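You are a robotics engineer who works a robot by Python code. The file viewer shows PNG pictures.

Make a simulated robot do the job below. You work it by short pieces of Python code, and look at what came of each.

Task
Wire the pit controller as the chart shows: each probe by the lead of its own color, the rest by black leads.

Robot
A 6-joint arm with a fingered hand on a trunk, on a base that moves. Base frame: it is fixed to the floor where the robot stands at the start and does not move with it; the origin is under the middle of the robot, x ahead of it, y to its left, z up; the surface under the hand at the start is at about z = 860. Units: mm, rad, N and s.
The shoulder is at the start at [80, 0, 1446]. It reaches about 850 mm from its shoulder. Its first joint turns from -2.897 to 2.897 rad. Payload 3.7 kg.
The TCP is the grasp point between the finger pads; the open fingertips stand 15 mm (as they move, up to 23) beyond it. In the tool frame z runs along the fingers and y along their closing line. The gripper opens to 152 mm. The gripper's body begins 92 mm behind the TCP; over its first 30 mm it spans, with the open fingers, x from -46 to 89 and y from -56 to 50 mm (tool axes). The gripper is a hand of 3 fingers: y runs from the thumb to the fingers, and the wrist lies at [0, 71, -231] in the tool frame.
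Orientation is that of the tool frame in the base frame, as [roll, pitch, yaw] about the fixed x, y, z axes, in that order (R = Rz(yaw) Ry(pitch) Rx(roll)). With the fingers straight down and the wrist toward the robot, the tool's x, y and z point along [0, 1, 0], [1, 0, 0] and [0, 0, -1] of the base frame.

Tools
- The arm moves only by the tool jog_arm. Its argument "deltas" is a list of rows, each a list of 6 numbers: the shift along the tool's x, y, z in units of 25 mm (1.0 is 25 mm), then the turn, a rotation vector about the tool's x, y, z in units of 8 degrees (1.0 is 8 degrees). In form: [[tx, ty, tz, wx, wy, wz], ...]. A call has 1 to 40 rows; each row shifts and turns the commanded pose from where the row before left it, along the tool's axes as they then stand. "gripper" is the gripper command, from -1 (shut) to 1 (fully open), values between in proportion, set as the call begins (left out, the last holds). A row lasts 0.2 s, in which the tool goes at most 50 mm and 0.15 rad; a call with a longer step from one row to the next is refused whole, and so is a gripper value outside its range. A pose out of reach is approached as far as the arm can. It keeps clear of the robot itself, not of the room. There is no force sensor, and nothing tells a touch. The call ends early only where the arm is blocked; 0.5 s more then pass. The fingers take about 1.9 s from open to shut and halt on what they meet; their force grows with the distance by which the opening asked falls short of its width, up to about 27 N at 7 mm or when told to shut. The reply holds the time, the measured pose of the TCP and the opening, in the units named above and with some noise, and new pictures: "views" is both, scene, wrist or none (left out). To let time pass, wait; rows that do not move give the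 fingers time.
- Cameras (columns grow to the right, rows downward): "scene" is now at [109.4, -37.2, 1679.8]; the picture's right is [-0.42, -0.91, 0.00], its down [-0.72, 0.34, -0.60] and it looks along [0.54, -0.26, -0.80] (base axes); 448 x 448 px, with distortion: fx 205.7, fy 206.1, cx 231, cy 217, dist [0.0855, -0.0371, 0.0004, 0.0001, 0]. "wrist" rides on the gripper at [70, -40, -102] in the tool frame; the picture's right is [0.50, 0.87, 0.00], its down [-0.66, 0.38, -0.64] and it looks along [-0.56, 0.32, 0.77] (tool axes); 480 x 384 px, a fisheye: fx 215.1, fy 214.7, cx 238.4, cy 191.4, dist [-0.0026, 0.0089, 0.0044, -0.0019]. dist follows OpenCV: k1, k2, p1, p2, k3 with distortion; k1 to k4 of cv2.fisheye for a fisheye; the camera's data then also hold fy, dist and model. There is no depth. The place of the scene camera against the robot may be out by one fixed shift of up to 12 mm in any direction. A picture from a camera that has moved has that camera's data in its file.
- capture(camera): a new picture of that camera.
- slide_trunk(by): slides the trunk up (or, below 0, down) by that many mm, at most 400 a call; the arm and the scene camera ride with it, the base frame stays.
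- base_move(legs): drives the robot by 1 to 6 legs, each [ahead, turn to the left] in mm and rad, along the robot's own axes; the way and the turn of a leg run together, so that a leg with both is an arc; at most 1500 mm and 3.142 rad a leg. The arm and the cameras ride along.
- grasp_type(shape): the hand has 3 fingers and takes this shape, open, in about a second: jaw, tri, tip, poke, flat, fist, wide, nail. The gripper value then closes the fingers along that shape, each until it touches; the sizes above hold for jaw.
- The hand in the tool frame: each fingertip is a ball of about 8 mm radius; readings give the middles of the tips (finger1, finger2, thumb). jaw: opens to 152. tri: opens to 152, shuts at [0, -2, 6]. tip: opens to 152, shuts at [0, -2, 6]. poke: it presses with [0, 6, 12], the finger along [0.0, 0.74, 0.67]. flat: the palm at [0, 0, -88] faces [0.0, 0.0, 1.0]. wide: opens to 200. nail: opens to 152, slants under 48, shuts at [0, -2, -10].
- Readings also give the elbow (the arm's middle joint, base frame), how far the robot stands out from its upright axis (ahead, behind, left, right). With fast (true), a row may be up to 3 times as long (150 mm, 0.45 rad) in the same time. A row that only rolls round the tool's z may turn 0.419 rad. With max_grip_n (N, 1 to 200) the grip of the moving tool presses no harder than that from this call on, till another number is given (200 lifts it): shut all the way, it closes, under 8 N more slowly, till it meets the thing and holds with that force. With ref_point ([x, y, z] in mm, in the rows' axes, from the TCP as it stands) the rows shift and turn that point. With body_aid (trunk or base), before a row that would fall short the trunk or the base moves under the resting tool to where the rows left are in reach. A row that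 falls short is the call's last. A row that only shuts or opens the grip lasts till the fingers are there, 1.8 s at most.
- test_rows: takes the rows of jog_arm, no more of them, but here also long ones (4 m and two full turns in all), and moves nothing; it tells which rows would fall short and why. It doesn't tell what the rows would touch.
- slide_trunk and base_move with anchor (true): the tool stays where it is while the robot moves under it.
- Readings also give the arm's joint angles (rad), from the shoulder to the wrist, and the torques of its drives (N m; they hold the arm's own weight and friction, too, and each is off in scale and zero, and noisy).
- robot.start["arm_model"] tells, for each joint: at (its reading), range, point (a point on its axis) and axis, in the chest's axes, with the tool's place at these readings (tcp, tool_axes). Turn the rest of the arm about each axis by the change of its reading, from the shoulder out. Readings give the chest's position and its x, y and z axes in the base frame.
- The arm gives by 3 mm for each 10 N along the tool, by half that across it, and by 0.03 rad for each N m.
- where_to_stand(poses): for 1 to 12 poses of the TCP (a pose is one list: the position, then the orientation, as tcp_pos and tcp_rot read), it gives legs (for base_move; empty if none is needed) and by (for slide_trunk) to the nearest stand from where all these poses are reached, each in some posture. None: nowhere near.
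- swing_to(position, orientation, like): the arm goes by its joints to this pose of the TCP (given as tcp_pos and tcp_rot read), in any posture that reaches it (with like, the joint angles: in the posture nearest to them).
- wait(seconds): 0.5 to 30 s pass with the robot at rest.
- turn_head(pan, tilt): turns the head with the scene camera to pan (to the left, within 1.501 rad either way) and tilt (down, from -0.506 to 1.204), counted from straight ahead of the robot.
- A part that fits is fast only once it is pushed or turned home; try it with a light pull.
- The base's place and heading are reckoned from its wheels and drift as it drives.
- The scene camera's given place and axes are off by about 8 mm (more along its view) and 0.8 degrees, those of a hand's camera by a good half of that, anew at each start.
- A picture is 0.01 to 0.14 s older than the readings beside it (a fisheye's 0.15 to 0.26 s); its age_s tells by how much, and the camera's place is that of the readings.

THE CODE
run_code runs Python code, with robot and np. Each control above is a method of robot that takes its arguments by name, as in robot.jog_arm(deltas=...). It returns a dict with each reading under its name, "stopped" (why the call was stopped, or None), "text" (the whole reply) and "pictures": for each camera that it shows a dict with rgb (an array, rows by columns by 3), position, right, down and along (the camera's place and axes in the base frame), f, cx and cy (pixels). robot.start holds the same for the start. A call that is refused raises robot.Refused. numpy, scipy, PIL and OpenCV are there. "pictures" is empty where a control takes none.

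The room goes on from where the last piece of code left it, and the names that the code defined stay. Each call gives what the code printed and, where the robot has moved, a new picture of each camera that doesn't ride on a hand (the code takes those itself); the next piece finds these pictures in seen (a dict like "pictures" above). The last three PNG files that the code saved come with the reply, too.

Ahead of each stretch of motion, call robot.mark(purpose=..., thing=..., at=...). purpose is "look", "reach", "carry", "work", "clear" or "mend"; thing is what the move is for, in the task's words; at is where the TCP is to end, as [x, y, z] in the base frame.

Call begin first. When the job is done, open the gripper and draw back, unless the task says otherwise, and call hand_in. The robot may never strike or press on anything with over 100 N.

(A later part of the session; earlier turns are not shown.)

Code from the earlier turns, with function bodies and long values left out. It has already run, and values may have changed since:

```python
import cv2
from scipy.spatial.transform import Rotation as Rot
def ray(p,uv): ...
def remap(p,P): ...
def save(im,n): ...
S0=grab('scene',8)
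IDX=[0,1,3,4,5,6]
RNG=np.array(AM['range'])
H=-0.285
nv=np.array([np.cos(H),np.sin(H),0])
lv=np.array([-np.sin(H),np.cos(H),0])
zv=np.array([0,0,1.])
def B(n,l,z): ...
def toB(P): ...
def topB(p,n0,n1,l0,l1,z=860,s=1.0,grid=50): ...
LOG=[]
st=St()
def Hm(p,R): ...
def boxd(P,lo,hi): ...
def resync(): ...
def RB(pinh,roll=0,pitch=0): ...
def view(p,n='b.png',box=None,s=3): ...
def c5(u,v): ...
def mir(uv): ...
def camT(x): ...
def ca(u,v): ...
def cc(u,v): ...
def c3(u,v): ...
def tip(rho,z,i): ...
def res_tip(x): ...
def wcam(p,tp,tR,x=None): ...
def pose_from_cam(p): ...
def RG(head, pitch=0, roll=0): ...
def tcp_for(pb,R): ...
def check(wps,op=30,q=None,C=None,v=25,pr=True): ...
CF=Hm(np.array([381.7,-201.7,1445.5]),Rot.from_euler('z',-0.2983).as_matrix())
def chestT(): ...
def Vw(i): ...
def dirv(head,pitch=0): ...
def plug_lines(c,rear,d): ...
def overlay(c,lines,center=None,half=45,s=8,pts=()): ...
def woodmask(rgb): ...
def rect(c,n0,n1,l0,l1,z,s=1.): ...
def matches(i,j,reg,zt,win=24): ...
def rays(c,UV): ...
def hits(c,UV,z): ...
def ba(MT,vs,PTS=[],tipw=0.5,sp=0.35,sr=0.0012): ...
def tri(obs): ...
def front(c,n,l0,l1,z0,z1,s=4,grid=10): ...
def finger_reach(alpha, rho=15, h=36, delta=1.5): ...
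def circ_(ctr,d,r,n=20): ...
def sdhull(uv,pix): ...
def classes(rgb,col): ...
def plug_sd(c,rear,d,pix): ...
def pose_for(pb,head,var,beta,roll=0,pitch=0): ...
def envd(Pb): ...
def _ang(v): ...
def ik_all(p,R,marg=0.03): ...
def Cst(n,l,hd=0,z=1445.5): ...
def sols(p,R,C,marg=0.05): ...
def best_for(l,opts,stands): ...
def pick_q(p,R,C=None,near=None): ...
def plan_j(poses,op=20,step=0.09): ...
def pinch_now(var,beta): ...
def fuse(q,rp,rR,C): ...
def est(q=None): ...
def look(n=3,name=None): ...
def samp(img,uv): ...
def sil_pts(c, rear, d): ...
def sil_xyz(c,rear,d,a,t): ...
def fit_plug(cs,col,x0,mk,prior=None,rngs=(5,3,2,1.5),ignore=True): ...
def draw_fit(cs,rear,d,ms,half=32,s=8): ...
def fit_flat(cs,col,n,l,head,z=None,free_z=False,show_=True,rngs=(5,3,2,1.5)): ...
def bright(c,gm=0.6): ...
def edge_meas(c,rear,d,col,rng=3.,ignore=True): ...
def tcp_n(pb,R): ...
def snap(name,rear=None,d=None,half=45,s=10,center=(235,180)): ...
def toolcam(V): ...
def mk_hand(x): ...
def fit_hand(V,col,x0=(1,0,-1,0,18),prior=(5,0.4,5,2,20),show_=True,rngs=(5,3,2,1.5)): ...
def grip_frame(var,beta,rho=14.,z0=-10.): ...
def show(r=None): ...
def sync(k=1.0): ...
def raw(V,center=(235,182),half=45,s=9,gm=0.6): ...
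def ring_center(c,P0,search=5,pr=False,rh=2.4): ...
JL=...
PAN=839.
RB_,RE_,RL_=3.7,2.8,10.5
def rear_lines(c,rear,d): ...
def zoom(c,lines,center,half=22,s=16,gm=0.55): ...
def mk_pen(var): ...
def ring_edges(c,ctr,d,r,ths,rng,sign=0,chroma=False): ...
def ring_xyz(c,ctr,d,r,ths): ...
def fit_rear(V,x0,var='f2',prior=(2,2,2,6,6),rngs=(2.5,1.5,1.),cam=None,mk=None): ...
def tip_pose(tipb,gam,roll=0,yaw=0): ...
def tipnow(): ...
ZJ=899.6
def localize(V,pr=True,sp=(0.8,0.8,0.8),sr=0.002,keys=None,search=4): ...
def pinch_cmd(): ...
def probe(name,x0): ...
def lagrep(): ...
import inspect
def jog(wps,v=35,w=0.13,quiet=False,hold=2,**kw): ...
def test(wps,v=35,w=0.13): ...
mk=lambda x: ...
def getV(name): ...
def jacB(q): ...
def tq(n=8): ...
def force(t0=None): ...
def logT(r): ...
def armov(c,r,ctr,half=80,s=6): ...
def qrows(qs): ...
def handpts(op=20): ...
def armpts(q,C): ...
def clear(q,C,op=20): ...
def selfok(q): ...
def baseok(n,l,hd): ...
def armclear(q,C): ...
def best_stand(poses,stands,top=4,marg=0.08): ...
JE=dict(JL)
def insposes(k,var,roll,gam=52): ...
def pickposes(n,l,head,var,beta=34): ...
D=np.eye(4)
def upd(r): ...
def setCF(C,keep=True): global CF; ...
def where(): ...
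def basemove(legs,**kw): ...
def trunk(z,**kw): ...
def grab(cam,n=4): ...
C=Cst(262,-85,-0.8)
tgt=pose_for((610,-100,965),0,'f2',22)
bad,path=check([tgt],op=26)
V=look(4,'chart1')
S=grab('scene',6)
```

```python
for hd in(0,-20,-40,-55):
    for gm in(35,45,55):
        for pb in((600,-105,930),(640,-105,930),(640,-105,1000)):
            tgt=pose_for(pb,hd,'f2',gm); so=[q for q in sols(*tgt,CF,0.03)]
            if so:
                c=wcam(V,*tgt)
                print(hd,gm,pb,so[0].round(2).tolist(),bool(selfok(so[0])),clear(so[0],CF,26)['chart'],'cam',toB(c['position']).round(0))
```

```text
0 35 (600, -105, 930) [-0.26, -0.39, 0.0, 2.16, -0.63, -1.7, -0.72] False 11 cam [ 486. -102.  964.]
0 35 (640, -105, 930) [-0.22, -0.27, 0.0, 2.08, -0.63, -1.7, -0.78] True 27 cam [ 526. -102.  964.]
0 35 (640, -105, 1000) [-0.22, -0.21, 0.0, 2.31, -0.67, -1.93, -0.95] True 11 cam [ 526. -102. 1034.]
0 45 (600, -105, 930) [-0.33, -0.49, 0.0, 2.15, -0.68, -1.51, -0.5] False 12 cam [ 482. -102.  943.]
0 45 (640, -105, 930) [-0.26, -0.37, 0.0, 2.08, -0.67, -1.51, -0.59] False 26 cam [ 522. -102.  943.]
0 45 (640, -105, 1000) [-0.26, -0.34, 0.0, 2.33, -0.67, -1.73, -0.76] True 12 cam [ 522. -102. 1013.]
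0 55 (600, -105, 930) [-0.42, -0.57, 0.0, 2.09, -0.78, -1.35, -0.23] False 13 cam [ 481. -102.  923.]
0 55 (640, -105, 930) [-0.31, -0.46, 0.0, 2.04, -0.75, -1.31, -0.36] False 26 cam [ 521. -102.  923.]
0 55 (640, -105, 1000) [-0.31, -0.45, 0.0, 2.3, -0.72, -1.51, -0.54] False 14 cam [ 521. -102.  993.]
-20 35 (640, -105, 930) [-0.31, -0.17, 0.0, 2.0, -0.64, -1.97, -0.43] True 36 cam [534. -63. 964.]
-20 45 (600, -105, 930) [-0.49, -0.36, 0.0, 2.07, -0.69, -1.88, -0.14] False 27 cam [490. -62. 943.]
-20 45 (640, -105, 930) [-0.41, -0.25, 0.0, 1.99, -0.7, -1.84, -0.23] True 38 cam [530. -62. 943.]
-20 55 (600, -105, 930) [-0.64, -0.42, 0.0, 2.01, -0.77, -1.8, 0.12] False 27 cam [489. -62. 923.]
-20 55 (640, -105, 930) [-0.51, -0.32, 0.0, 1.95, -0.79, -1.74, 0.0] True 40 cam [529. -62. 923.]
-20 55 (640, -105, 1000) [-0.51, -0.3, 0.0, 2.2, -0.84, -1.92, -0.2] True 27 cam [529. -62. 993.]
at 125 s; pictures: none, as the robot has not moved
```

```python
for var in('th','f1'):
  for hd in(-30,-50,-70,-90):
    for gm in(40,55):
        for pb in((575,-135,985),(610,-135,1050)):
            tgt=pose_for(pb,hd,var,gm); so=[q for q in sols(*tgt,CF,0.03) if selfok(q)]
            if so:
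                c=wcam(V,*tgt)
                print(var,hd,gm,pb,so[0].round(2).tolist(),clear(so[0],CF,10)['chart'],'cam',toB(c['position']).round(0),'along',toB(c['along']).round(2))
print(st.q)
```

```text
th -30 55 (575, -135, 985) [-0.98, -0.64, 0.0, 1.99, -1.67, -1.52, -1.34] 22 cam [ 495. -172. 1075.] along [ 0.66  0.27 -0.7 ]
th -50 40 (610, -135, 1050) [-0.61, -0.35, 0.0, 2.31, -1.37, -1.54, -1.96] 15 cam [ 539. -162. 1150.] along [ 0.59  0.18 -0.79]
th -70 40 (575, -135, 985) [-0.68, -0.27, 0.0, 1.99, -1.44, -1.91, -1.68] 10 cam [ 499. -136. 1085.] along [ 0.61 -0.04 -0.79]
th -70 40 (610, -135, 1050) [-0.59, -0.15, 0.0, 2.14, -1.5, -1.85, -1.96] 11 cam [ 534. -136. 1150.] along [ 0.61 -0.04 -0.79]
th -70 55 (610, -135, 1050) [-0.7, -0.16, 0.0, 1.94, -1.73, -1.88, -1.82] 21 cam [ 525. -112. 1140.] along [ 0.68 -0.22 -0.7 ]
f1 -70 40 (610, -135, 1050) [-0.2, -0.26, 0.0, 2.52, -0.15, -1.62, 2.18] 11 cam [ 667.  -91. 1154.] along [-0.44 -0.42 -0.79]
f1 -70 55 (610, -135, 1050) [-0.48, -0.32, 0.0, 2.41, -0.53, -1.49, 2.31] 21 cam [ 659.  -67. 1144.] along [-0.38 -0.6  -0.7 ]
f1 -90 40 (575, -135, 985) [-0.36, -0.33, 0.0, 2.3, -0.43, -1.47, 2.68] 13 cam [ 644. -114. 1089.] along [-0.56 -0.24 -0.79]
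f1 -90 40 (610, -135, 1050) [-0.3, -0.13, 0.0, 2.41, -0.41, -1.73, 2.51] 13 cam [ 679. -114. 1154.] along [-0.56 -0.24 -0.79]
f1 -90 55 (575, -135, 985) [-0.58, -0.29, 0.0, 2.14, -0.74, -1.54, 2.79] 23 cam [ 644.  -88. 1079.] along [-0.56 -0.44 -0.7 ]
f1 -90 55 (610, -135, 1050) [-0.5, -0.14, 0.0, 2.27, -0.72, -1.7, 2.55] 23 cam [ 679.  -88. 1144.] along [-0.56 -0.44 -0.7 ]
[-0.6   -0.386  0.     2.016 -0.738 -1.429 -0.368]
at 125 s; pictures: none, as the robot has not moved
```

```python
tgt=pose_for((642,-105,985),-20,'f2',54)
bad,path=check([tgt],op=26)
if bad<0.01 and test([tgt]): jog([tgt],hold=3)
V=look(4,'chart2'); view(V,'w.png',s=3)
```

```text
ik err 0.0000 margins [2.27 0.77 0.41 2.04 0.11 2.67] maxstep 0.08 qend [-0.5  -0.3   0.    2.15 -0.82 -1.89 -0.18] {'table': 62, 'wall': 430, 'boxes': 170, 'probeL': 206, 'probeR': 415, 'chart': 28}
test(5 rows): every row is in reach
t 126.7 pinch [ 639.9 -104.5  985.1] fk-cmd [-2.1  0.4  0.2] [ 0.12 -0.41 -0.22] open 26.6 rho [22.1 21.2 22.4] z [-9.8 -8.8 -9.7] tipz [ 981.5 1007.3  981.3] 
   q [-0.503, -0.302, 0.0, 2.155, -0.819, -1.894, -0.168] tq [-0.35, 2.86, -0.87, 4.74, -0.75, 0.37, 0.02]
at 127 s; pictures: scene, w.png
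```

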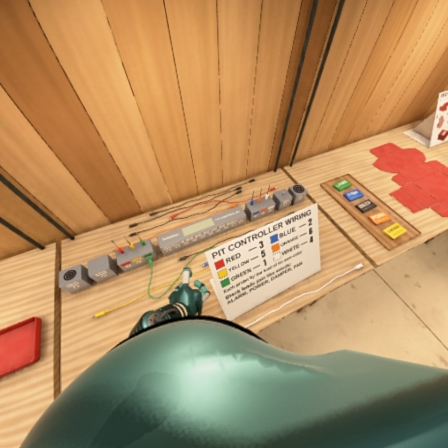

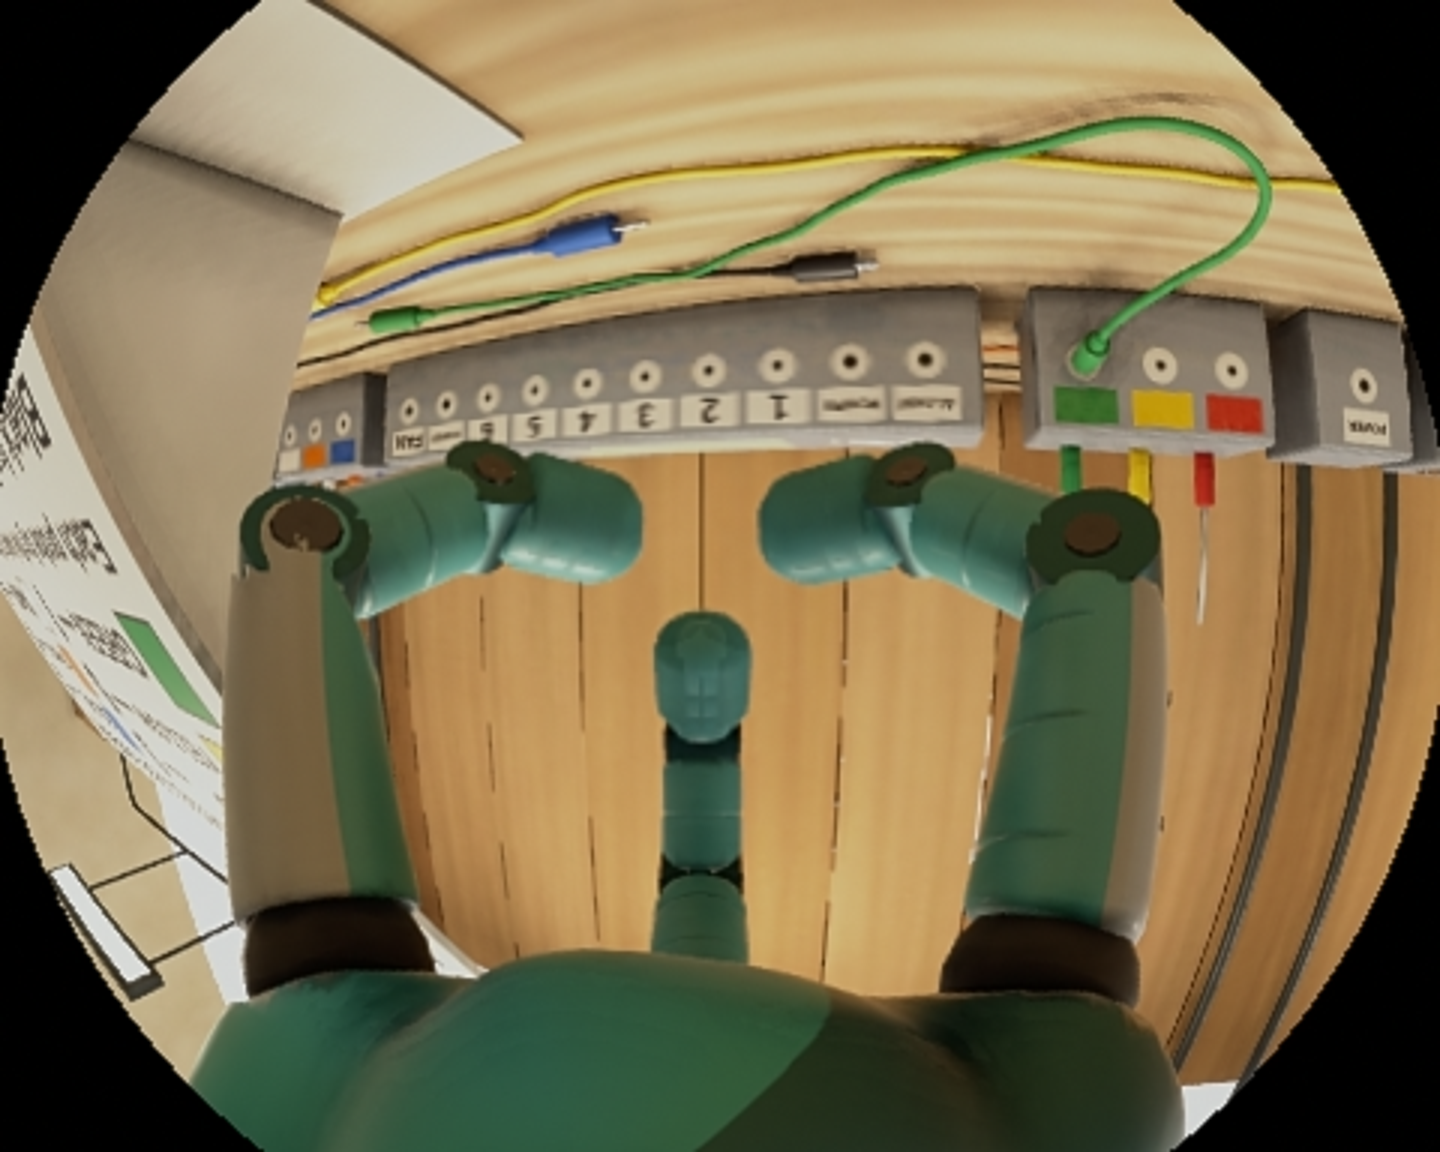

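```python
tp,tR=localize(V,sp=(4,4,1.5),sr=0.004,search=7); Vc=wcam(V,tp,tR)
tp,tR=localize(Vc,sp=(4,4,1.5),sr=0.004,search=7); Vc=wcam(V,tp,tR)
for k in('j6','cDAMPER','cFAN','BLUE','ORANGE','WHITE'):
    ring_center(Vc,B(PAN,JE[k],ZJ),search=10,pr=True)
def px(u,v,s=3): return np.array([(u+0.5)/s-0.5,(v+0.5)/s-0.5])
def onplane(c,uv,nrm,P0):
    d=ray(c,*uv) if len(inspect.signature(ray).parameters)==3 else ray(c,uv); t=(P0-c['position'])@nrm/(d@nrm); return toB(c['position']+t*d)
for nm,uv,z in(('foot corner',(523,137),863),('foot left edge',(308,3),863),('gusset rear',(342,215),863),('gusset base',(133,140),863)):
    print(nm,onplane(Vc,px(*uv),zv,zv*z).round(1))
```

```text
loc [('RED', [-0.4, -0.7]), ('YELLOW', [-0.2, -0.6]), ('cALARM', [0.5, -0.4]), ('cPOWER', [0.7, -0.5]), ('j1', [1.0, -0.4]), ('j2', [1.2, -0.3]), ('j3', [1.6, -0.3]), ('j4', [2.1, -0.3]), ('j5', [2.4, -0.3]), ('j6', [-0.0, -0.1]), ('cDAMPER', [0.0, -0.1]), ('cFAN', [0.1, -0.1]), ('BLUE', [0.1, 0.0]), ('ORANGE', [-0.9, 0.1]), ('WHITE', [-1.2, 0.2])] -> [-1.54 -2.03  0.69] [ 0.14 -0.08  0.33] rms 0.89
loc [('RED', [0.2, -0.1]), ('YELLOW', [-0.1, 0.0]), ('cALARM', [-0.3, 0.1]), ('cPOWER', [-0.2, -0.0]), ('j1', [-0.0, 0.0]), ('j2', [0.1, 0.0]), ('j3', [0.5, -0.0]), ('j4', [1.0, -0.1]), ('j5', [1.4, -0.1]), ('j6', [-0.9, 0.1]), ('cDAMPER', [-0.7, 0.0]), ('cFAN', [-0.3, 0.0]), ('BLUE', [0.3, 0.0]), ('ORANGE', [-0.3, -0.0]), ('WHITE', [-0.0, 0.0])] -> [-1.53 -2.02  0.69] [ 0.14 -0.08  0.33] rms 0.89
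ring [ 839.   -327.92  899.66] ncc 0.91 vis 0.97 [0.95 0.91 1.46 1.5 ] rms 3.7
ring [ 839.   -364.65  899.65] ncc 0.82 vis 0.94 [0.94 0.9  1.54 2.29] rms 3.2
ring [ 839.   -401.34  899.62] ncc 0.81 vis 0.95 [1.   0.93 1.19 3.33] rms 4.3
ring [ 839.   -478.73  899.61] ncc 0.90 vis 0.97 [0.91 0.86 2.   2.24] rms 3.8
ring [ 839.   -519.31  899.58] ncc 0.87 vis 0.94 [0.98 0.89 1.97 4.  ] rms 4.5
ring [ 839.   -559.03  899.64] ncc 0.87 vis 1.00 [0.9  0.85 1.93 3.1 ] rms 3.9
foot corner [ 663.2 -173.4  863. ]
foot left edge [ 583.8 -177.6  863. ]
gusset rear [ 663.4 -258.6  863. ]
gusset base [ 577.  -260.2  863. ]
at 127 s; pictures: none, as the robot has not moved
```

```python
for nm,uv,l_ in(('gusset edge',(310,318),-258.7),('gusset edge',(290,395),-259),('gusset edge',(275,470),-259.3),('board edge',(30,320),-179),('board edge',(115,530),-178),('board edge',(220,690),-177)):
    print(nm,onplane(Vc,px(*uv),lv,lv*l_).round(1))
dT=Hm(tp,tR)@np.linalg.inv(Hm(V['tp'],V['tR']))
print(toB(tp-V['tp']))
hp=handpts(26); P=toB(hp[:,:3]@tR.T+tp); print(np.c_[P,hp[:,3]].round(0)[[0,2,3,4,5,6,23,24,25,26,27]])
```

```text
gusset edge [ 655.5 -258.7  906. ]
gusset edge [ 650.  -259.   934.3]
gusset edge [ 645.3 -259.3  959.8]
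board edge [ 545.5 -179.   946. ]
board edge [ 562.9 -178.   978.4]
board edge [ 580.8 -177.  1007.7]
[-1.53405854 -2.02460527  0.68705236]
[[ 520.  -64.  979.   13.]
 [ 562.  -79. 1053.   47.]
 [ 543.  -73. 1067.   45.]
 [ 532.  -55. 1088.   38.]
 [ 522.  -24. 1121.   38.]
 [ 513.    3. 1150.   42.]
 [ 611. -138.  977.    9.]
 [ 596. -142.  980.    9.]
 [ 580. -145.  984.   11.]
 [ 568. -132. 1002.   11.]
 [ 559. -117. 1020.   14.]]
at 127 s; pictures: none, as the robot has not moved
```

```python
def relocalize(V,tp,tR):
    """shift the chest (and the odometry) so that the hand's estimate agrees with the picture"""
    global D
    dT=Hm(tp,tR)@np.linalg.inv(Hm(V['tp'],V['tR'])); rz=Rot.from_matrix(dT[:3,:3]).as_rotvec()[2]
    R=Rot.from_euler('z',rz).as_matrix(); dT=Hm(tp-R@V['tp'],R); dT[2,3]=0
    D=dT@D; setCF(dT@CF); upd(st.r); LOG.pop(); where()
relocalize(V,tp,tR)
JL.update(cALARM=-69.5,cPOWER=-106.5,j1=-143.5,j2=-180.6,j3=-217.6,j4=-254.6,j5=-291.6,j6=-328.6,cDAMPER=-365.5,cFAN=-402.3,BLUE=-479.2,ORANGE=-519.4,WHITE=-559.4); JE.update(JL); print(JL)
def corner(name,uv0):
    V=look(3,name); tp,tR=localize(V,pr=False,sp=(2,2,1.5),sr=0.003,search=5); Vc=wcam(V,tp,tR)
    print('hand',toB(tp).round(1),'lag',toB(tp-st.cp).round(1),'tips',st.tips.ravel())
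    return Vc,topB(Vc,590,700,-280,-140,z=863,s=4,grid=20)
im0=topB(Vc,590,700,-280,-140,z=863,s=4,grid=20)
p0=st.cp.copy()
w=[(p0+B(-4,-16,13),st.cR,12),(p0+B(-4,-28,13),st.cR,3)]
check(w,op=26)
robot.mark(purpose='work',thing='chart stand, a light push on its edge',at=list(map(float,w[-1][0])))
jog(w,hold=3)
Vc1,im1=corner('chart3',None); save(np.hstack([im0,im1]),'t.png'); view(Vc1,'w.png',s=2)
```

```text
base [ 265.1  -88.2 1445.5] hd -0.5
{'ALARM': np.float64(263.7104630680211), 'POWER': np.float64(174.0148566655554), 'RED': np.float64(89.18630509957681), 'YELLOW': np.float64(49.20455056609427), 'GREEN': np.float64(9.22731395331184), 'cALARM': -69.5, 'cPOWER': -106.5, 'j1': -143.5, 'j2': -180.6, 'j3': -217.6, 'j4': -254.6, 'j5': -291.6, 'j6': -328.6, 'cDAMPER': -365.5, 'cFAN': -402.3, 'BLUE': -479.2, 'ORANGE': -519.4, 'WHITE': -559.4, 'DAMPER': -644, 'FAN': -735}
ik err 0.0000 margins [2.43 0.81 0.33 2.04 0.13 2.7 ] maxstep 0.06 qend [-0.37 -0.34  0.    2.23 -0.81 -1.83 -0.3 ] {'table': 120, 'wall': 439, 'boxes': 201, 'probeL': 251, 'probeR': 393, 'chart': -4}
t 128.8 pinch [ 635.  -134.9  998.2] fk-cmd [-1.5  0.2  0.3] [ 0.13 -0.53 -0.35] open 26.4 rho [22.1 21.2 20.9] z [ -9.8  -8.8 -10.4] tipz [ 994.7 1020.5  995.6] 
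   q [-0.375, -0.342, 0.0, 2.232, -0.815, -1.829, -0.279] tq [0.02, 1.23, -0.61, 4.54, -0.77, 0.36, 0.06]
hand [ 646.3 -137.7  997.4] lag [-1.7  1.5 -0.4] tips [ 19.3  10.8  -9.8 -18.   11.2  -8.8  -0.1 -20.9 -10.4]
at 129 s; pictures: scene, t.png, w.png
```

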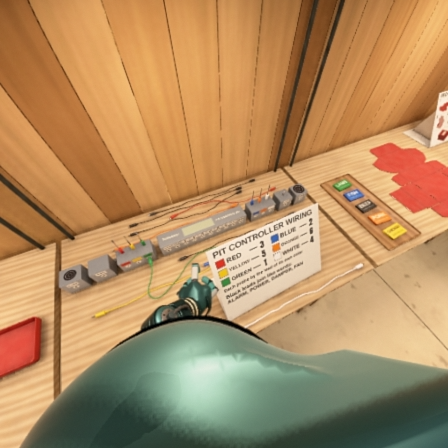

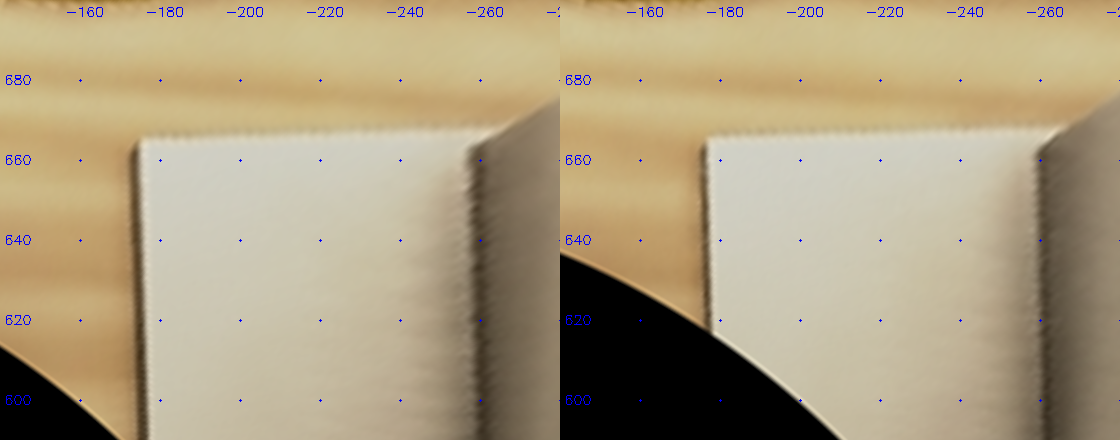

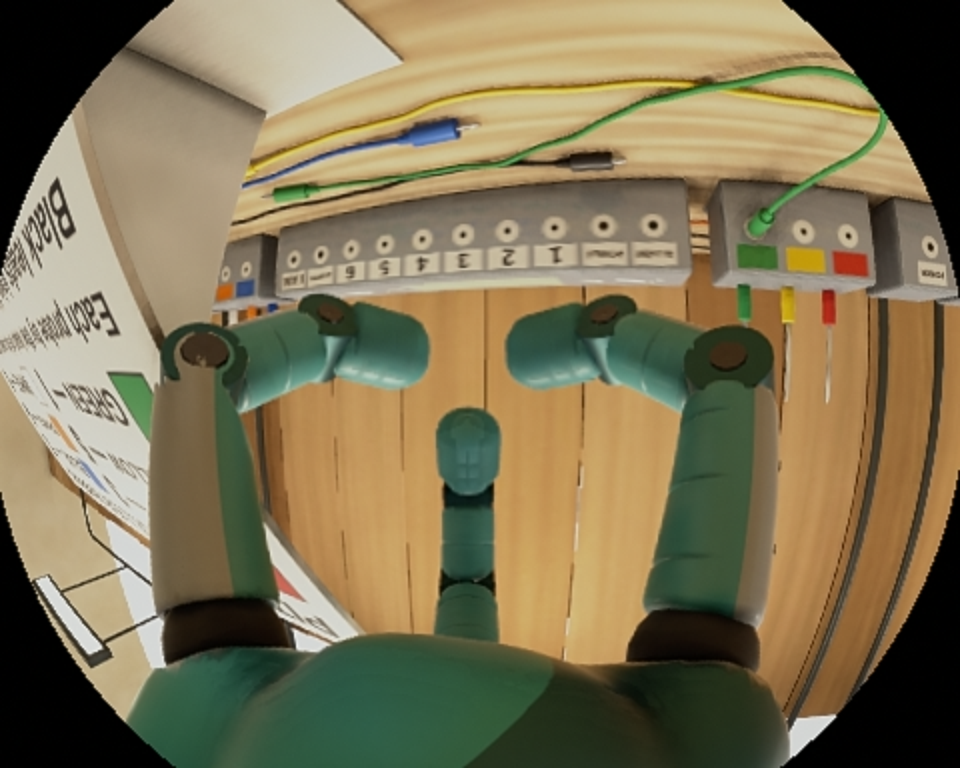

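```python
jog([(st.cp-lv*7,st.cR,2.5)],hold=3)
Vc2,im2=corner('chart4',None); save(np.hstack([im0,im1,im2]),'t.png'); view(Vc2,'w.png',s=2)
```

```text
t 130.1 pinch [ 635.1 -141.7  997.7] fk-cmd [-1.3  0.3 -0.2] [ 0.14 -0.48 -0.32] open 25.5 rho [22.1 21.2 20.9] z [ -9.8  -8.8 -10.4] tipz [ 994.2 1019.9  995.1] 
   q [-0.337, -0.349, 0.0, 2.236, -0.808, -1.801, -0.304] tq [0.13, 1.67, -0.62, 4.75, -0.8, 0.4, 0.1]
hand [ 646.3 -144.8  997.1] lag [-1.7  1.4 -0.7] tips [ 19.3  10.8  -9.8 -18.   11.2  -8.8  -0.1 -20.9 -10.4]
at 130 s; pictures: scene, t.png, w.png
```

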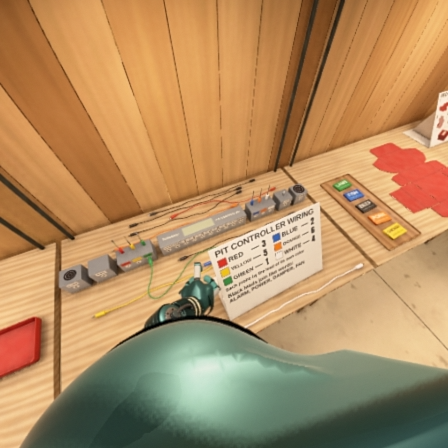

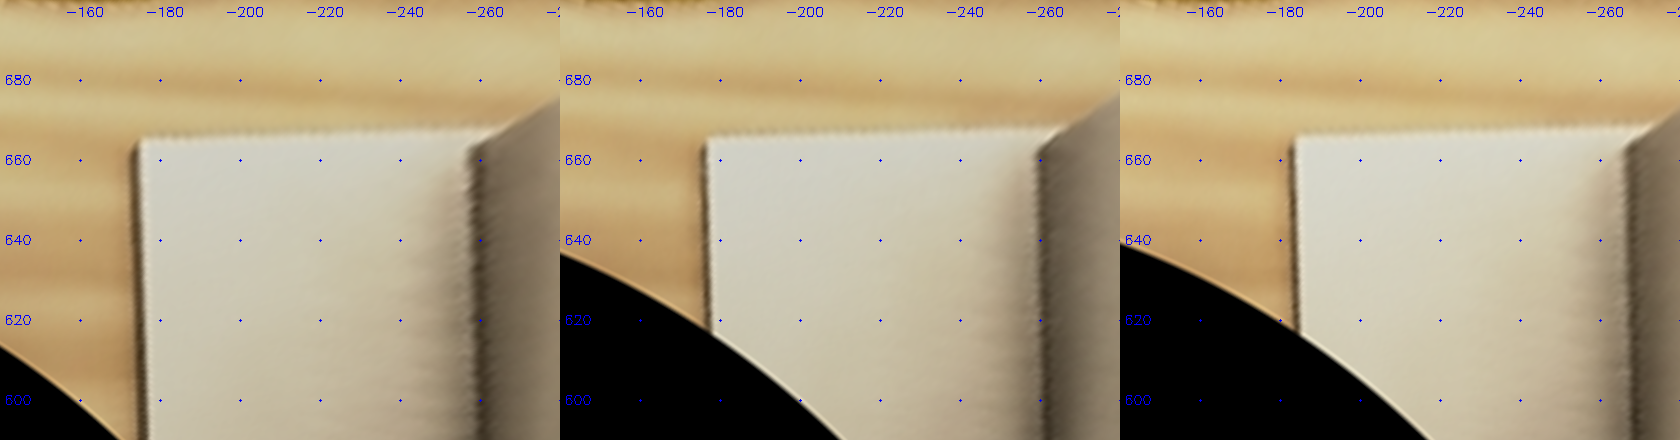

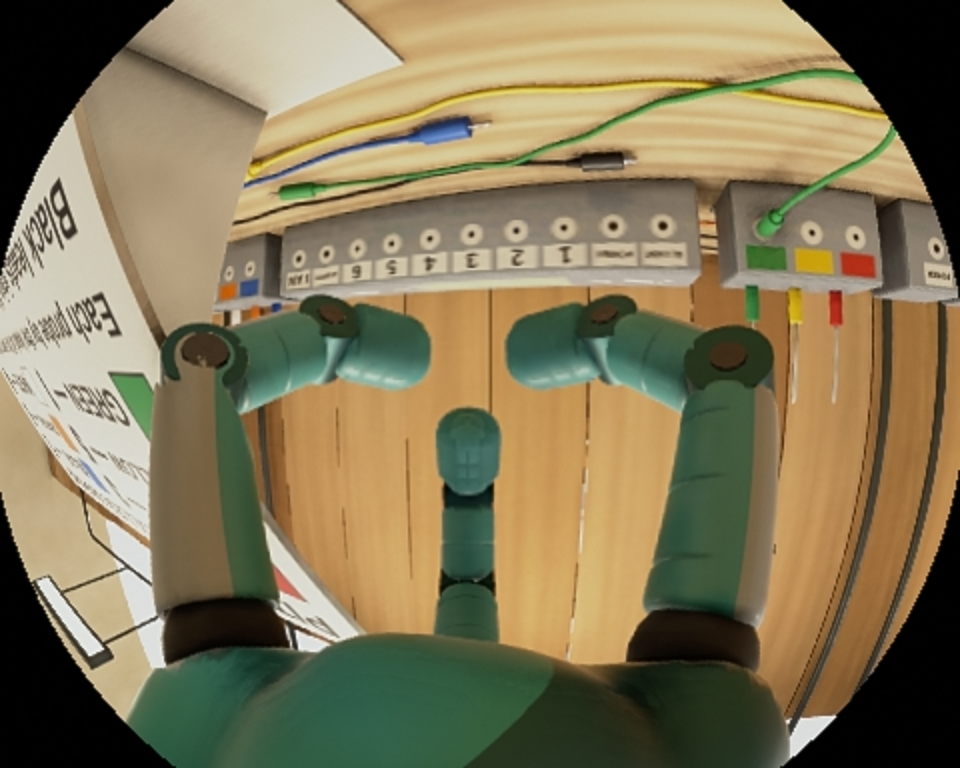

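```python
CHART0=dict(n=664.3,l=-174.5,yaw=2.5)   # left rear corner of the foot at the start
S=grab('scene',6); save(topB(S,380,1130,-1300,100,z=863,s=1.1),'t.png')
save(topB(S0,380,1130,-1300,100,z=863,s=1.1),'t0.png')
```

```text
at 130 s; pictures: t.png, t0.png
```

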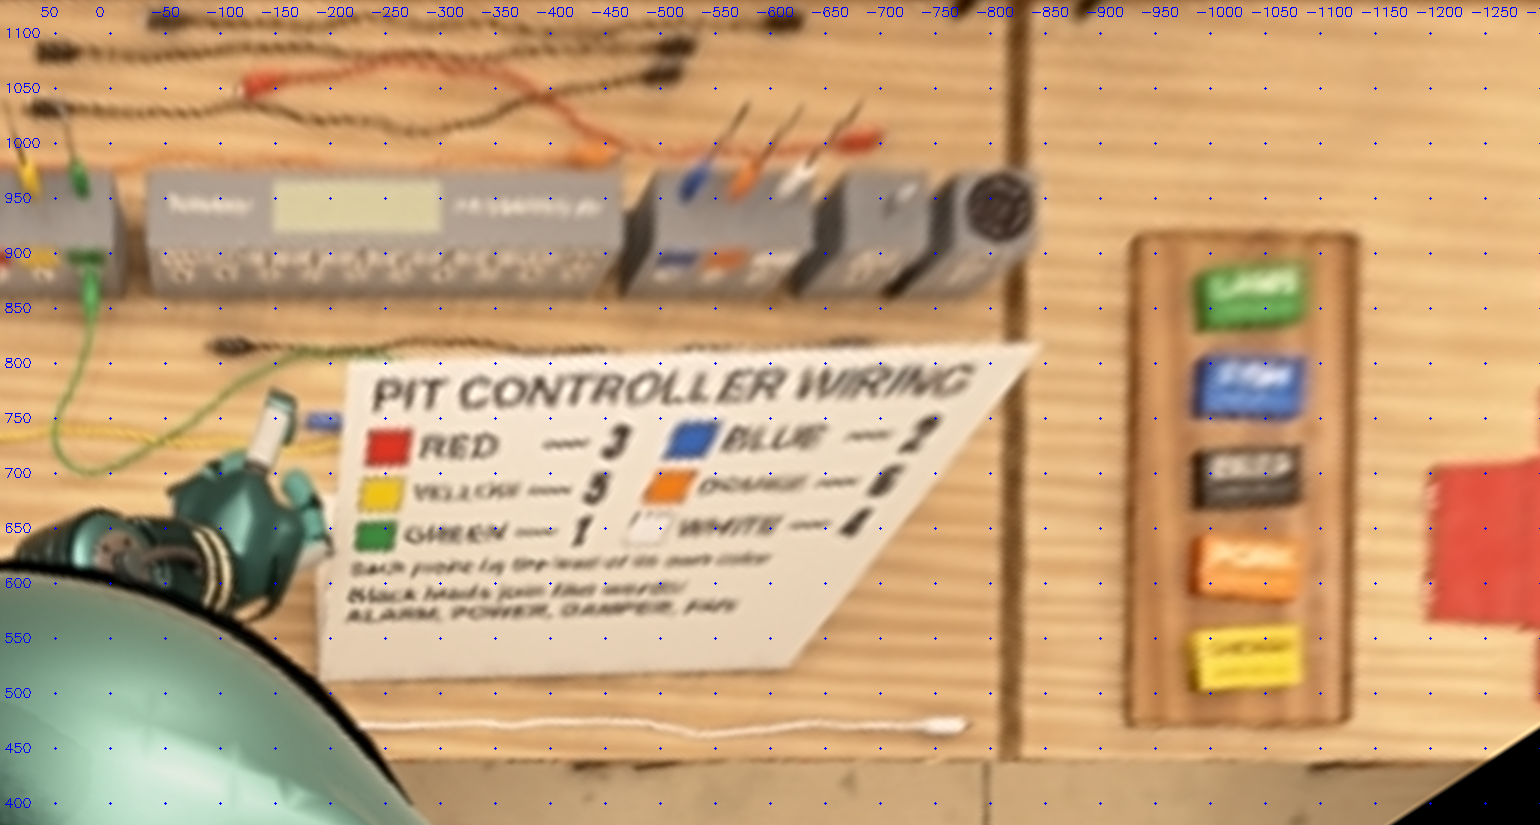

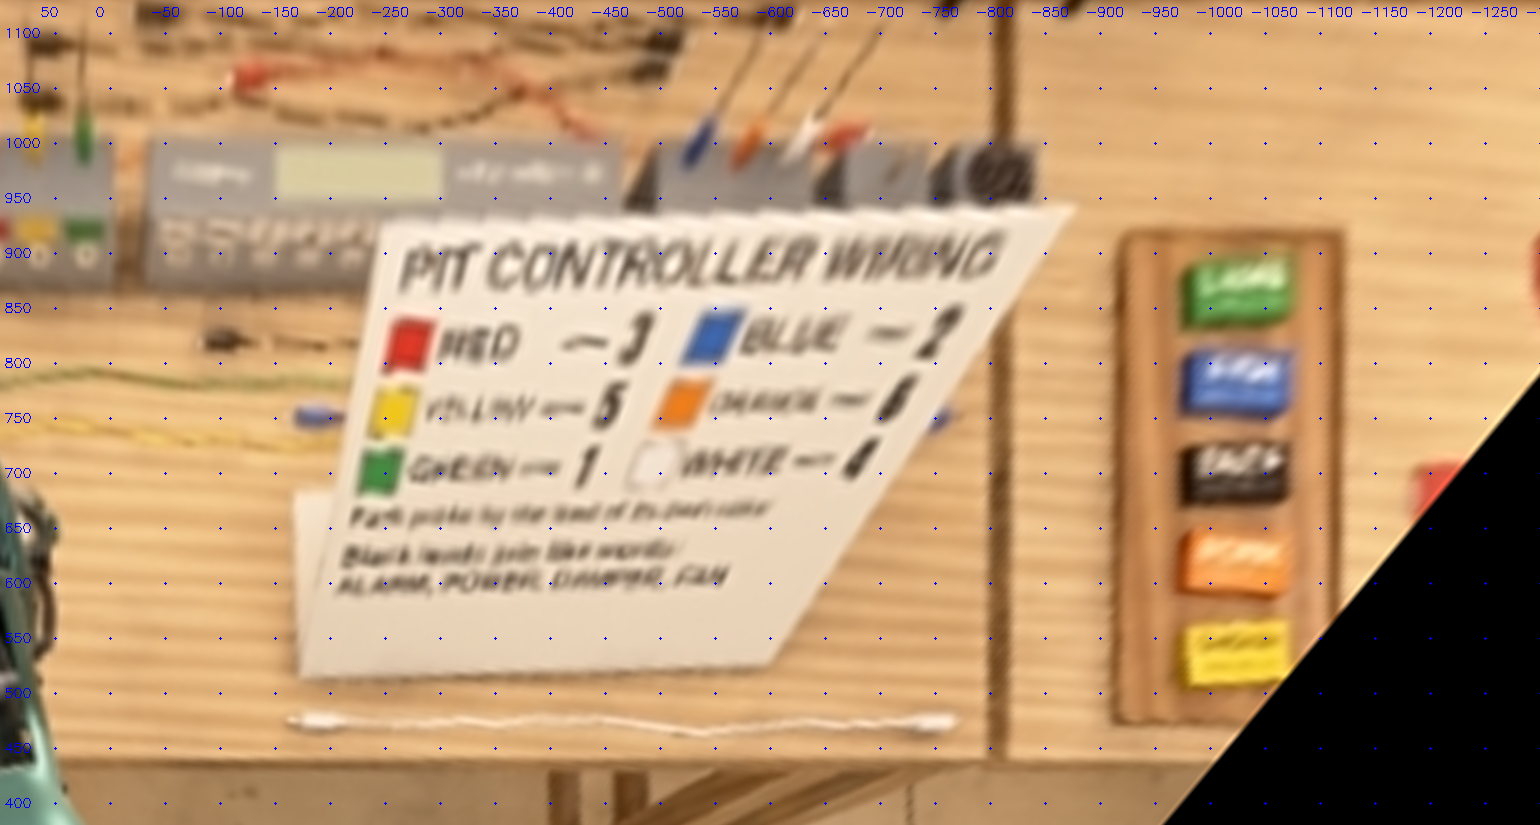

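```python
def chartpose(V,n0,l0,side=1,pr=True):
    """foot's rear corner and the direction of its rear edge, from a wrist view (side=1: left corner)"""
    s=3; la,lb=(l0-70,l0+40) if side==1 else (l0-40,l0+70)
    ns=np.arange(n0+35,n0-45,-1/s); ls=np.arange(lb,la,-1/s)
    im=remap(V,ns[:,None,None]*nv+ls[None,:,None]*lv+863*zv).astype(float)
    m=cv2.morphologyEx(((im[...,2]>0.80*im[...,0])&(im.mean(2)>100)).astype(np.uint8),cv2.MORPH_OPEN,np.ones((7,7),np.uint8))
    k,lab,stt,_=cv2.connectedComponentsWithStats(m); m=lab==1+np.argmax(stt[1:,4])
    cols=[j for j in range(m.shape[1]) if m[:,j].any()]; cols=cols[12:170] if side==1 else cols[-170:-12]
    a=np.polyfit(ls[cols],[ns[m[:,j].argmax()] for j in cols],1)
    rows=[i for i in range(m.shape[0]) if m[i].any()][10:50]
    le=np.median([ls[m[i].argmax()] if side==1 else ls[len(ls)-1-m[i,::-1].argmax()] for i in rows])
    out=(float(np.polyval(a,le)),float(le),float(np.degrees(np.arctan(-a[0]))))
    if pr: print('chart corner n,l,yaw',np.round(out,1))
    return out
chartpose(Vc,664,-175); chartpose(Vc2,664,-184)
w=[(st.cp-lv*90,st.cR,15)]
check(w,op=26)
robot.mark(purpose='work',thing='chart stand, slid aside for the time being',at=list(map(float,st.cp-lv*180)))
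if test(w): jog(w,hold=3)
V=look(3,'chart5'); Vc3=wcam(V,*localize(V,pr=False,sp=(2,2,1.5),sr=0.003,search=6)); chartpose(Vc3,664,-274); view(Vc3,'w.png',s=2)
```

```text
chart corner n,l,yaw [ 664.8 -175.     2.3]
chart corner n,l,yaw [ 665.8 -184.     1.7]
ik err 0.0001 margins [2.66 0.78 0.31 2.08 0.29 2.32] maxstep 0.13 qend [ 0.19 -0.36  0.    2.25 -0.66 -1.46 -0.68] {'table': 120, 'wall': 439, 'boxes': 201, 'probeL': 268, 'probeR': 316, 'chart': -12}
test(6 rows): every row is in reach
t 132.0 pinch [ 633.6 -231.8  997.9] fk-cmd [-2.9  0.2 -0. ] [ 0.15 -0.46 -0.26] open 25.6 rho [22.1 21.2 20.9] z [ -9.8  -8.8 -10.4] tipz [ 994.4 1020.1  995.3] 
   q [0.192, -0.372, 0.0, 2.253, -0.663, -1.456, -0.672] tq [-0.96, 2.52, -0.68, 4.96, -0.68, 0.61, 0.14]
chart corner n,l,yaw [ 665.1 -274.     1.9]
at 132 s; pictures: scene, w.png
```

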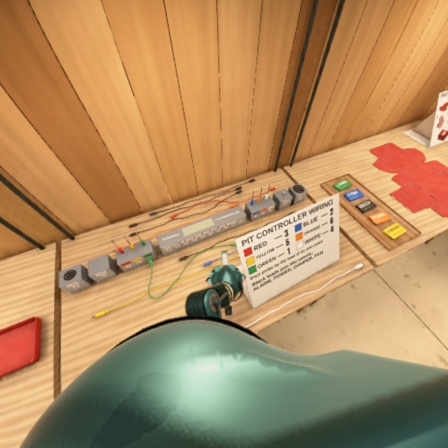

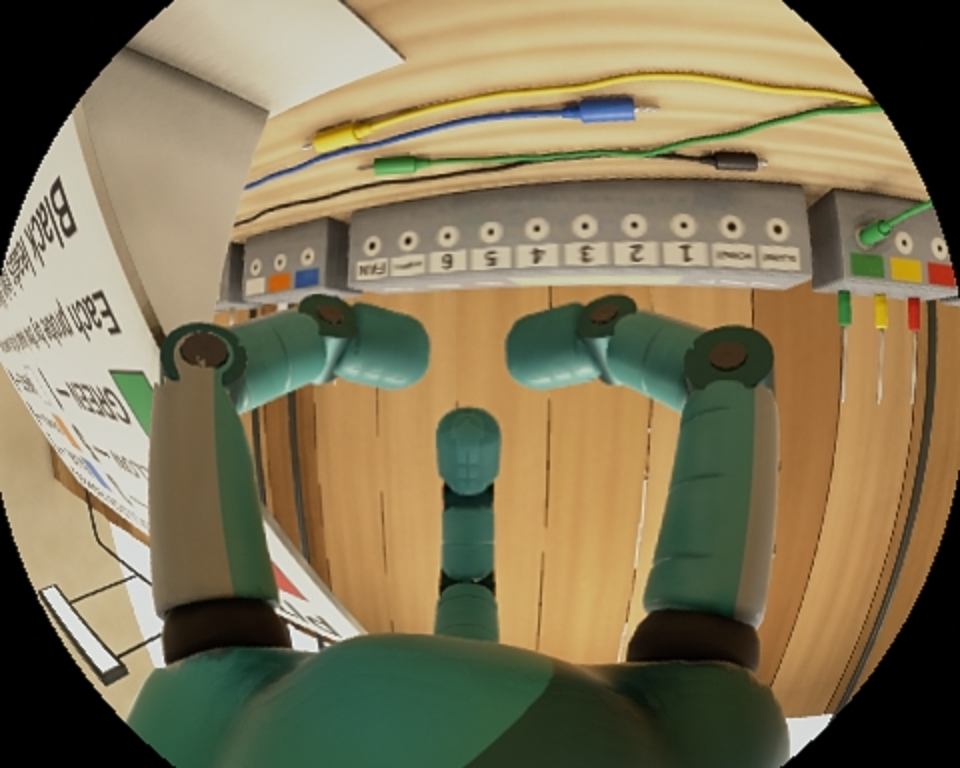

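```python
w=[(st.cp-lv*92,st.cR,15)]
if test(w): jog(w,hold=3)
V=look(4,'chart6'); Vc4=wcam(V,*localize(V,sp=(2,2,1.5),sr=0.003,search=6)); cp_=chartpose(Vc4,664,-366); view(Vc4,'w.png',s=2)
save(topB(Vc3,640,850,-480,-60,z=865,s=3,grid=20),'t.png')
```

```text
test(7 rows): every row is in reach
t 134.1 pinch [ 634.4 -323.4  997.3] fk-cmd [-2.   0.7 -0.6] [ 0.17 -0.48 -0.2 ] open 25.6 rho [22.1 21.2 20.9] z [ -9.8  -8.8 -10.4] tipz [ 993.8 1019.6  994.7] 
   q [0.639, -0.251, 0.0, 2.162, -0.433, -1.257, -1.058] tq [-0.33, 2.78, -0.73, 5.16, -0.27, 0.99, 0.0]
loc [('cALARM', [0.4, -0.5]), ('cPOWER', [0.1, -0.5]), ('j1', [-0.1, -0.5]), ('j2', [-0.1, -0.4]), ('j3', [-0.2, -0.4]), ('j4', [-0.3, -0.2]), ('j5', [-0.3, -0.3]), ('j6', [-0.3, -0.1]), ('cDAMPER', [-0.4, -0.1]), ('cFAN', [-0.5, -0.1]), ('BLUE', [-1.8, 0.0]), ('ORANGE', [-1.4, 0.1]), ('WHITE', [-1.1, 0.1]), ('DAMPER', [-1.0, 0.2])] -> [ 0.85  0.14 -0.08] [ 0.08 -0.03  0.01] rms 0.47
chart corner n,l,yaw [ 665.5 -364.7    3.5]
at 134 s; pictures: scene, w.png, t.png
```

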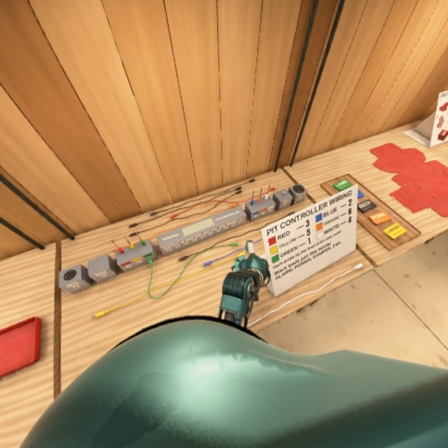

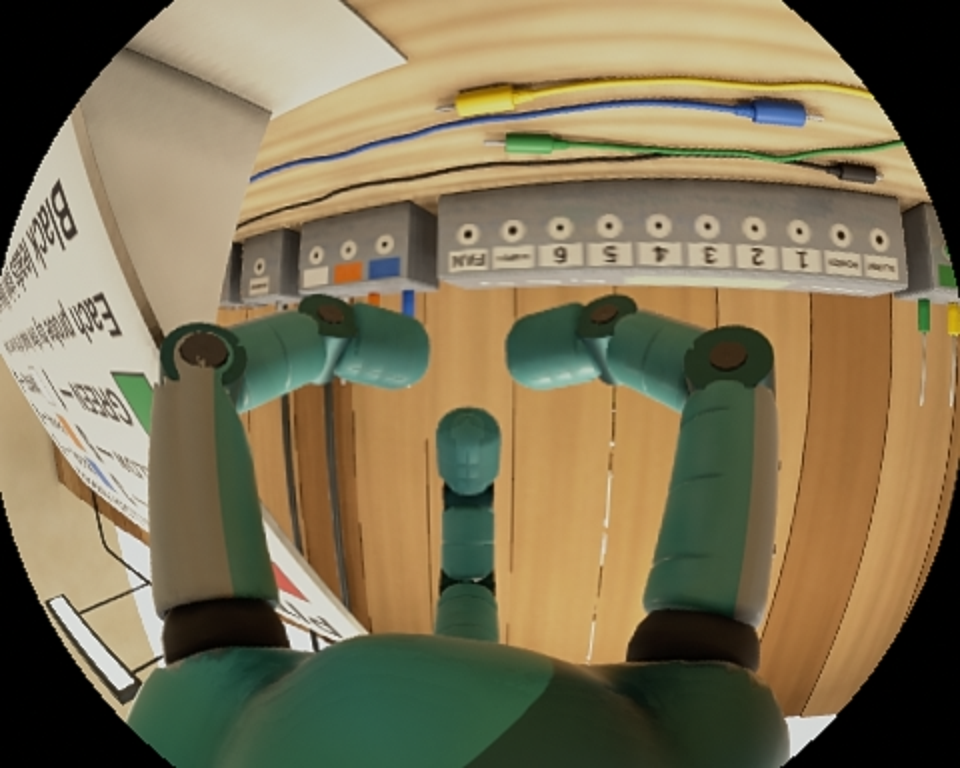

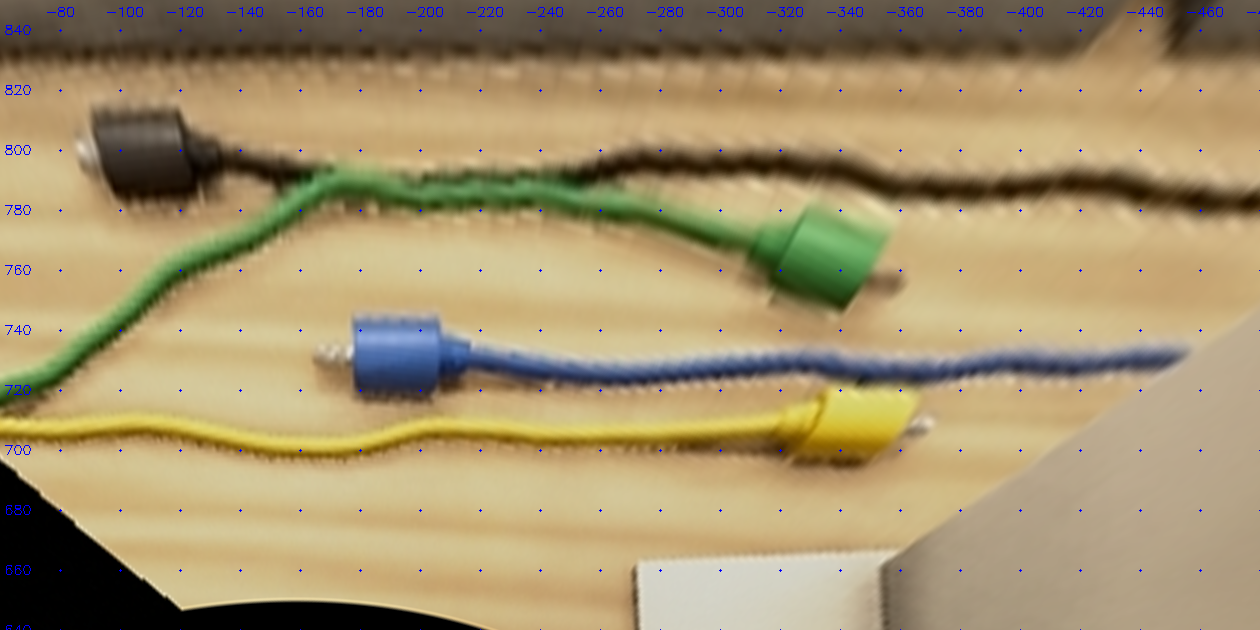

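```python
CHP=dict(n=665.5,l=-364.7,yaw=3.5); PLUGGED=['GREEN']
def segd2(Q,a,b):
    t=np.clip((Q-a)@(b-a)/((b-a)@(b-a)),0,1); return np.linalg.norm(Q-a-t[:,None]*(b-a),axis=1)
def chartd(Pb):
    y=np.radians(CHP['yaw']); dn=Pb[:,0]-CHP['n']; dl=Pb[:,1]-CHP['l']
    u=dn*np.cos(y)+dl*np.sin(y); w=dn*np.sin(y)-dl*np.cos(y); Q=np.c_[u,Pb[:,2]]
    a=np.array([-168.,860]); b=np.array([-15.,1126]); c=np.array([0.,860]); e=np.array([-41.,1080])
    dw=np.maximum(np.maximum(-w,w-422),0); d=np.minimum(np.hypot(segd2(Q,a,b),dw),np.hypot(segd2(Q,a,c),dw))-2
    cr=lambda p,q:(q[0]-p[0])*(Q[:,1]-p[1])-(q[1]-p[1])*(Q[:,0]-p[0])
    ins=(cr(a,c)>0)&(cr(c,e)>0)&(cr(e,a)>0); dt=np.where(ins,0,np.minimum(segd2(Q,c,e),segd2(Q,a,e)))
    for w0 in(85,337): d=np.minimum(d,np.hypot(dt,w-w0)-2)
    return d
def envd(Pb):
    out={}
    out['table']=boxd(Pb,(427,-2000,800),(1110,2000,860))
    out['wall']=1108-Pb[:,0]
    out['boxes']=boxd(Pb,(840.5,-780,858),(906,308,935))
    out['probes']=np.minimum(boxd(Pb,(882,3,929),(894,97,1031)),boxd(Pb,(882,-567,929),(894,-472,1031)))
    out['chart']=chartd(Pb)
    d=np.full(len(Pb),999.)
    for k in PLUGGED:
        r=np.hypot(Pb[:,1]-JL[k],Pb[:,2]-ZJ)
        d=np.minimum(d,np.minimum(np.hypot(np.maximum(r-6.1,0),np.maximum(811-Pb[:,0],0)),np.hypot(np.maximum(r-3.3,0),np.maximum(800.5-Pb[:,0],0))))
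    out['plugs']=d
    return out
def insposes(k,var,roll,gam=57): return [pose_for((n_,JL[k],ZJ+dz),0,var,g_,r_) for n_,g_,dz,r_ in((790,48,25,roll),(802,48,-5,roll),(813,gam,1,roll))]
def feas(poses,s_,marg=0.05):
    C=Cst(*s_); qs=[]
    for p,R in poses:
        so=[q for q in sols(p,R,C,marg) if selfok(q)]
        if qs: so=[q for q in so if np.abs(q-qs[-1]).max()<1.0]
        if not so: return None
        qs.append(min(so,key=lambda q:abs(q[4])))
    P=np.array(qs); return qs,min(armclear(q,C) for q in qs),np.minimum(P-RNG[:,0],RNG[:,1]-P)[:,IDX].min(),np.abs(P[:,5]).min()
ops={'yL':pickposes(721,203,88,'f2'),'YEL':insposes('YELLOW','f2',-29),'b0L':pickposes(775,-112,90,'f2'),'POW':insposes('POWER','f2',0),'b0R':pickposes(780,-300,-90,'f1'),'cPOW':insposes('cPOWER','f1',0),
'gR':pickposes(762,-327,-105,'f1'),'j1':insposes('j1','f1',29),'bL':pickposes(730,-200,90,'f2'),'j2':insposes('j2','f2',29),'j3':insposes('j3','f2',29),'RED':insposes('RED','f1',-29),'cAL':insposes('cALARM','f2',-29),'AL':insposes('ALARM','f1',0),
'rL':pickposes(1028,-140,100,'f2'),'rR':pickposes(985,-400,-90,'f1'),'b1L':pickposes(1008,50,90,'f2'),'b1R':pickposes(1030,-400,-90,'f1')}
print('stand      '+' '.join('%5s'%k for k in ops))
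for n in(265,320,370,420,470):
    for z in(1290,1340,1390,1445):
        rs=[feas(v,(n,-88,-0.5,z)) for v in ops.values()]
        print(n,z,'  '+' '.join('    -' if r is None else '%5d'%r[1] for r in rs))
```

```text
stand         yL   YEL   b0L   POW   b0R  cPOW    gR    j1    bL    j2    j3   RED   cAL    AL    rL    rR   b1L   b1R
265 1290      54     -    59     -    62    37    67    42    35    39    43    50    39    72     -     -     -     -
265 1340      99     -   103     -   106    86   111    48    35    87    71    95    76   113     -     -     -     -
265 1390     139   105   132   154   123   123   113    48     -   108    71   134   105   147     -     -     -     -
265 1445     175   105   132   154   123   154   113    48     -   108    71   164   105   154     -     -     -     -
320 1290      41     -    42     -    45     -    48     -    35    31    33    38    30    56     -     -    21     -
320 1340      87     -    88     -    90    79    93    48     -    79    71    85    71   101     -     -     -     -
320 1390     131     -   132     -   124   120   114    48     -   108    71   127   105   135     -     -     -     -
320 1445     168   105   133   154   124   154   114    48     -   108    71   164   105   154     -     -     -     -
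370 1290      34     -    33     -    34     -    37     -    34     -     -     -     -    45     -    81    13    97
370 1340      81     -    80     -    81    79    83     -     -    78    71    80    70    92     -   101    20     -
370 1390     127     -   127     -   124   122   114     -     -   108    71   124   104   128     -     -    28     -
370 1445     165     -   133   154   124   154   114    48     -   108    71   161   105   154     -     -     -     -
420 1290      30     -    29     -    29     -    30     -     -     -     -     -     -    39    55    61    10    66
420 1340      78     -    79     -    78     -    79     -     -    81    71    78     -    85     -    84    15    97
420 1390     127     -   127     -   124     -   114     -     -   108    71   124     -   124     -   101    22    97
420 1445     164     -     -     -   124     -   114     -     -   108    71   160   105   154     -   101    30     -
470 1290      28     -     -     -    29     -    28     -     -     -     -     -     -    35    31    41     8    39
470 1340      78     -    80     -    79     -    79     -     -     -    71    78     -    82    61    69    13    70
470 1390     128     -     -     -   124     -   114     -     -     -    71   125     -   122     -    92    19    97
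470 1445     165     -     -     -   124     -   114     -    35     -    71   162     -   154     -   101    27    97
at 134 s; pictures: none, as the robot has not moved
```

```python
for z in(1445,1400):
    for k in('yL','YEL','b0L','POW','j1','j2','AL'):
        r=feas(ops[k],(265,-88,-0.5,z)); print(z,k,r[0][-1].round(2),'marg %.2f'%r[2])
print(st.q)
print(RB_,RL_,RE_)
```

```text
1445 yL [-0.59  0.23  0.    1.3  -0.23 -0.96 -1.74] marg 0.88
1445 YEL [-0.73  0.49  0.    0.6  -1.18 -1.58  0.14] marg 0.23
1445 b0L [ 0.29  0.27  0.    1.25  0.38 -1.02 -2.85] marg 0.15
1445 POW [-0.82  0.55  0.    0.69 -0.82 -1.43  0.27] marg 0.34
1445 j1 [ 0.53  0.26  0.    0.99  1.24 -1.49  0.06] marg 0.33
1445 j2 [ 0.35  0.09  0.    1.45  0.02 -1.03 -0.97] marg 0.68
1445 AL [-0.77  0.44  0.    0.9   0.16 -0.53  1.39] marg 0.87
1400 yL [-0.59  0.22  0.    1.49 -0.21 -1.13 -1.79] marg 0.72
1400 YEL [-0.73  0.37  0.    0.99 -1.2  -1.69 -0.11] marg 0.14
1400 b0L [ 0.29  0.26  0.    1.44  0.35 -1.18 -2.78] marg 0.23
1400 POW [-0.82  0.48  0.    1.01 -0.81 -1.6   0.1 ] marg 0.20
1400 j1 [ 0.53  0.2   0.    1.26  1.23 -1.55  0.26] marg 0.26
1400 j2 [ 0.35  0.08  0.    1.64  0.02 -1.2  -0.96] marg 0.51
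1400 AL [-0.77  0.39  0.    1.16  0.12 -0.74  1.44] marg 0.98
[ 0.639 -0.251  0.     2.162 -0.433 -1.257 -1.058]
3.7 10.5 2.8
at 134 s; pictures: none, as the robot has not moved
```

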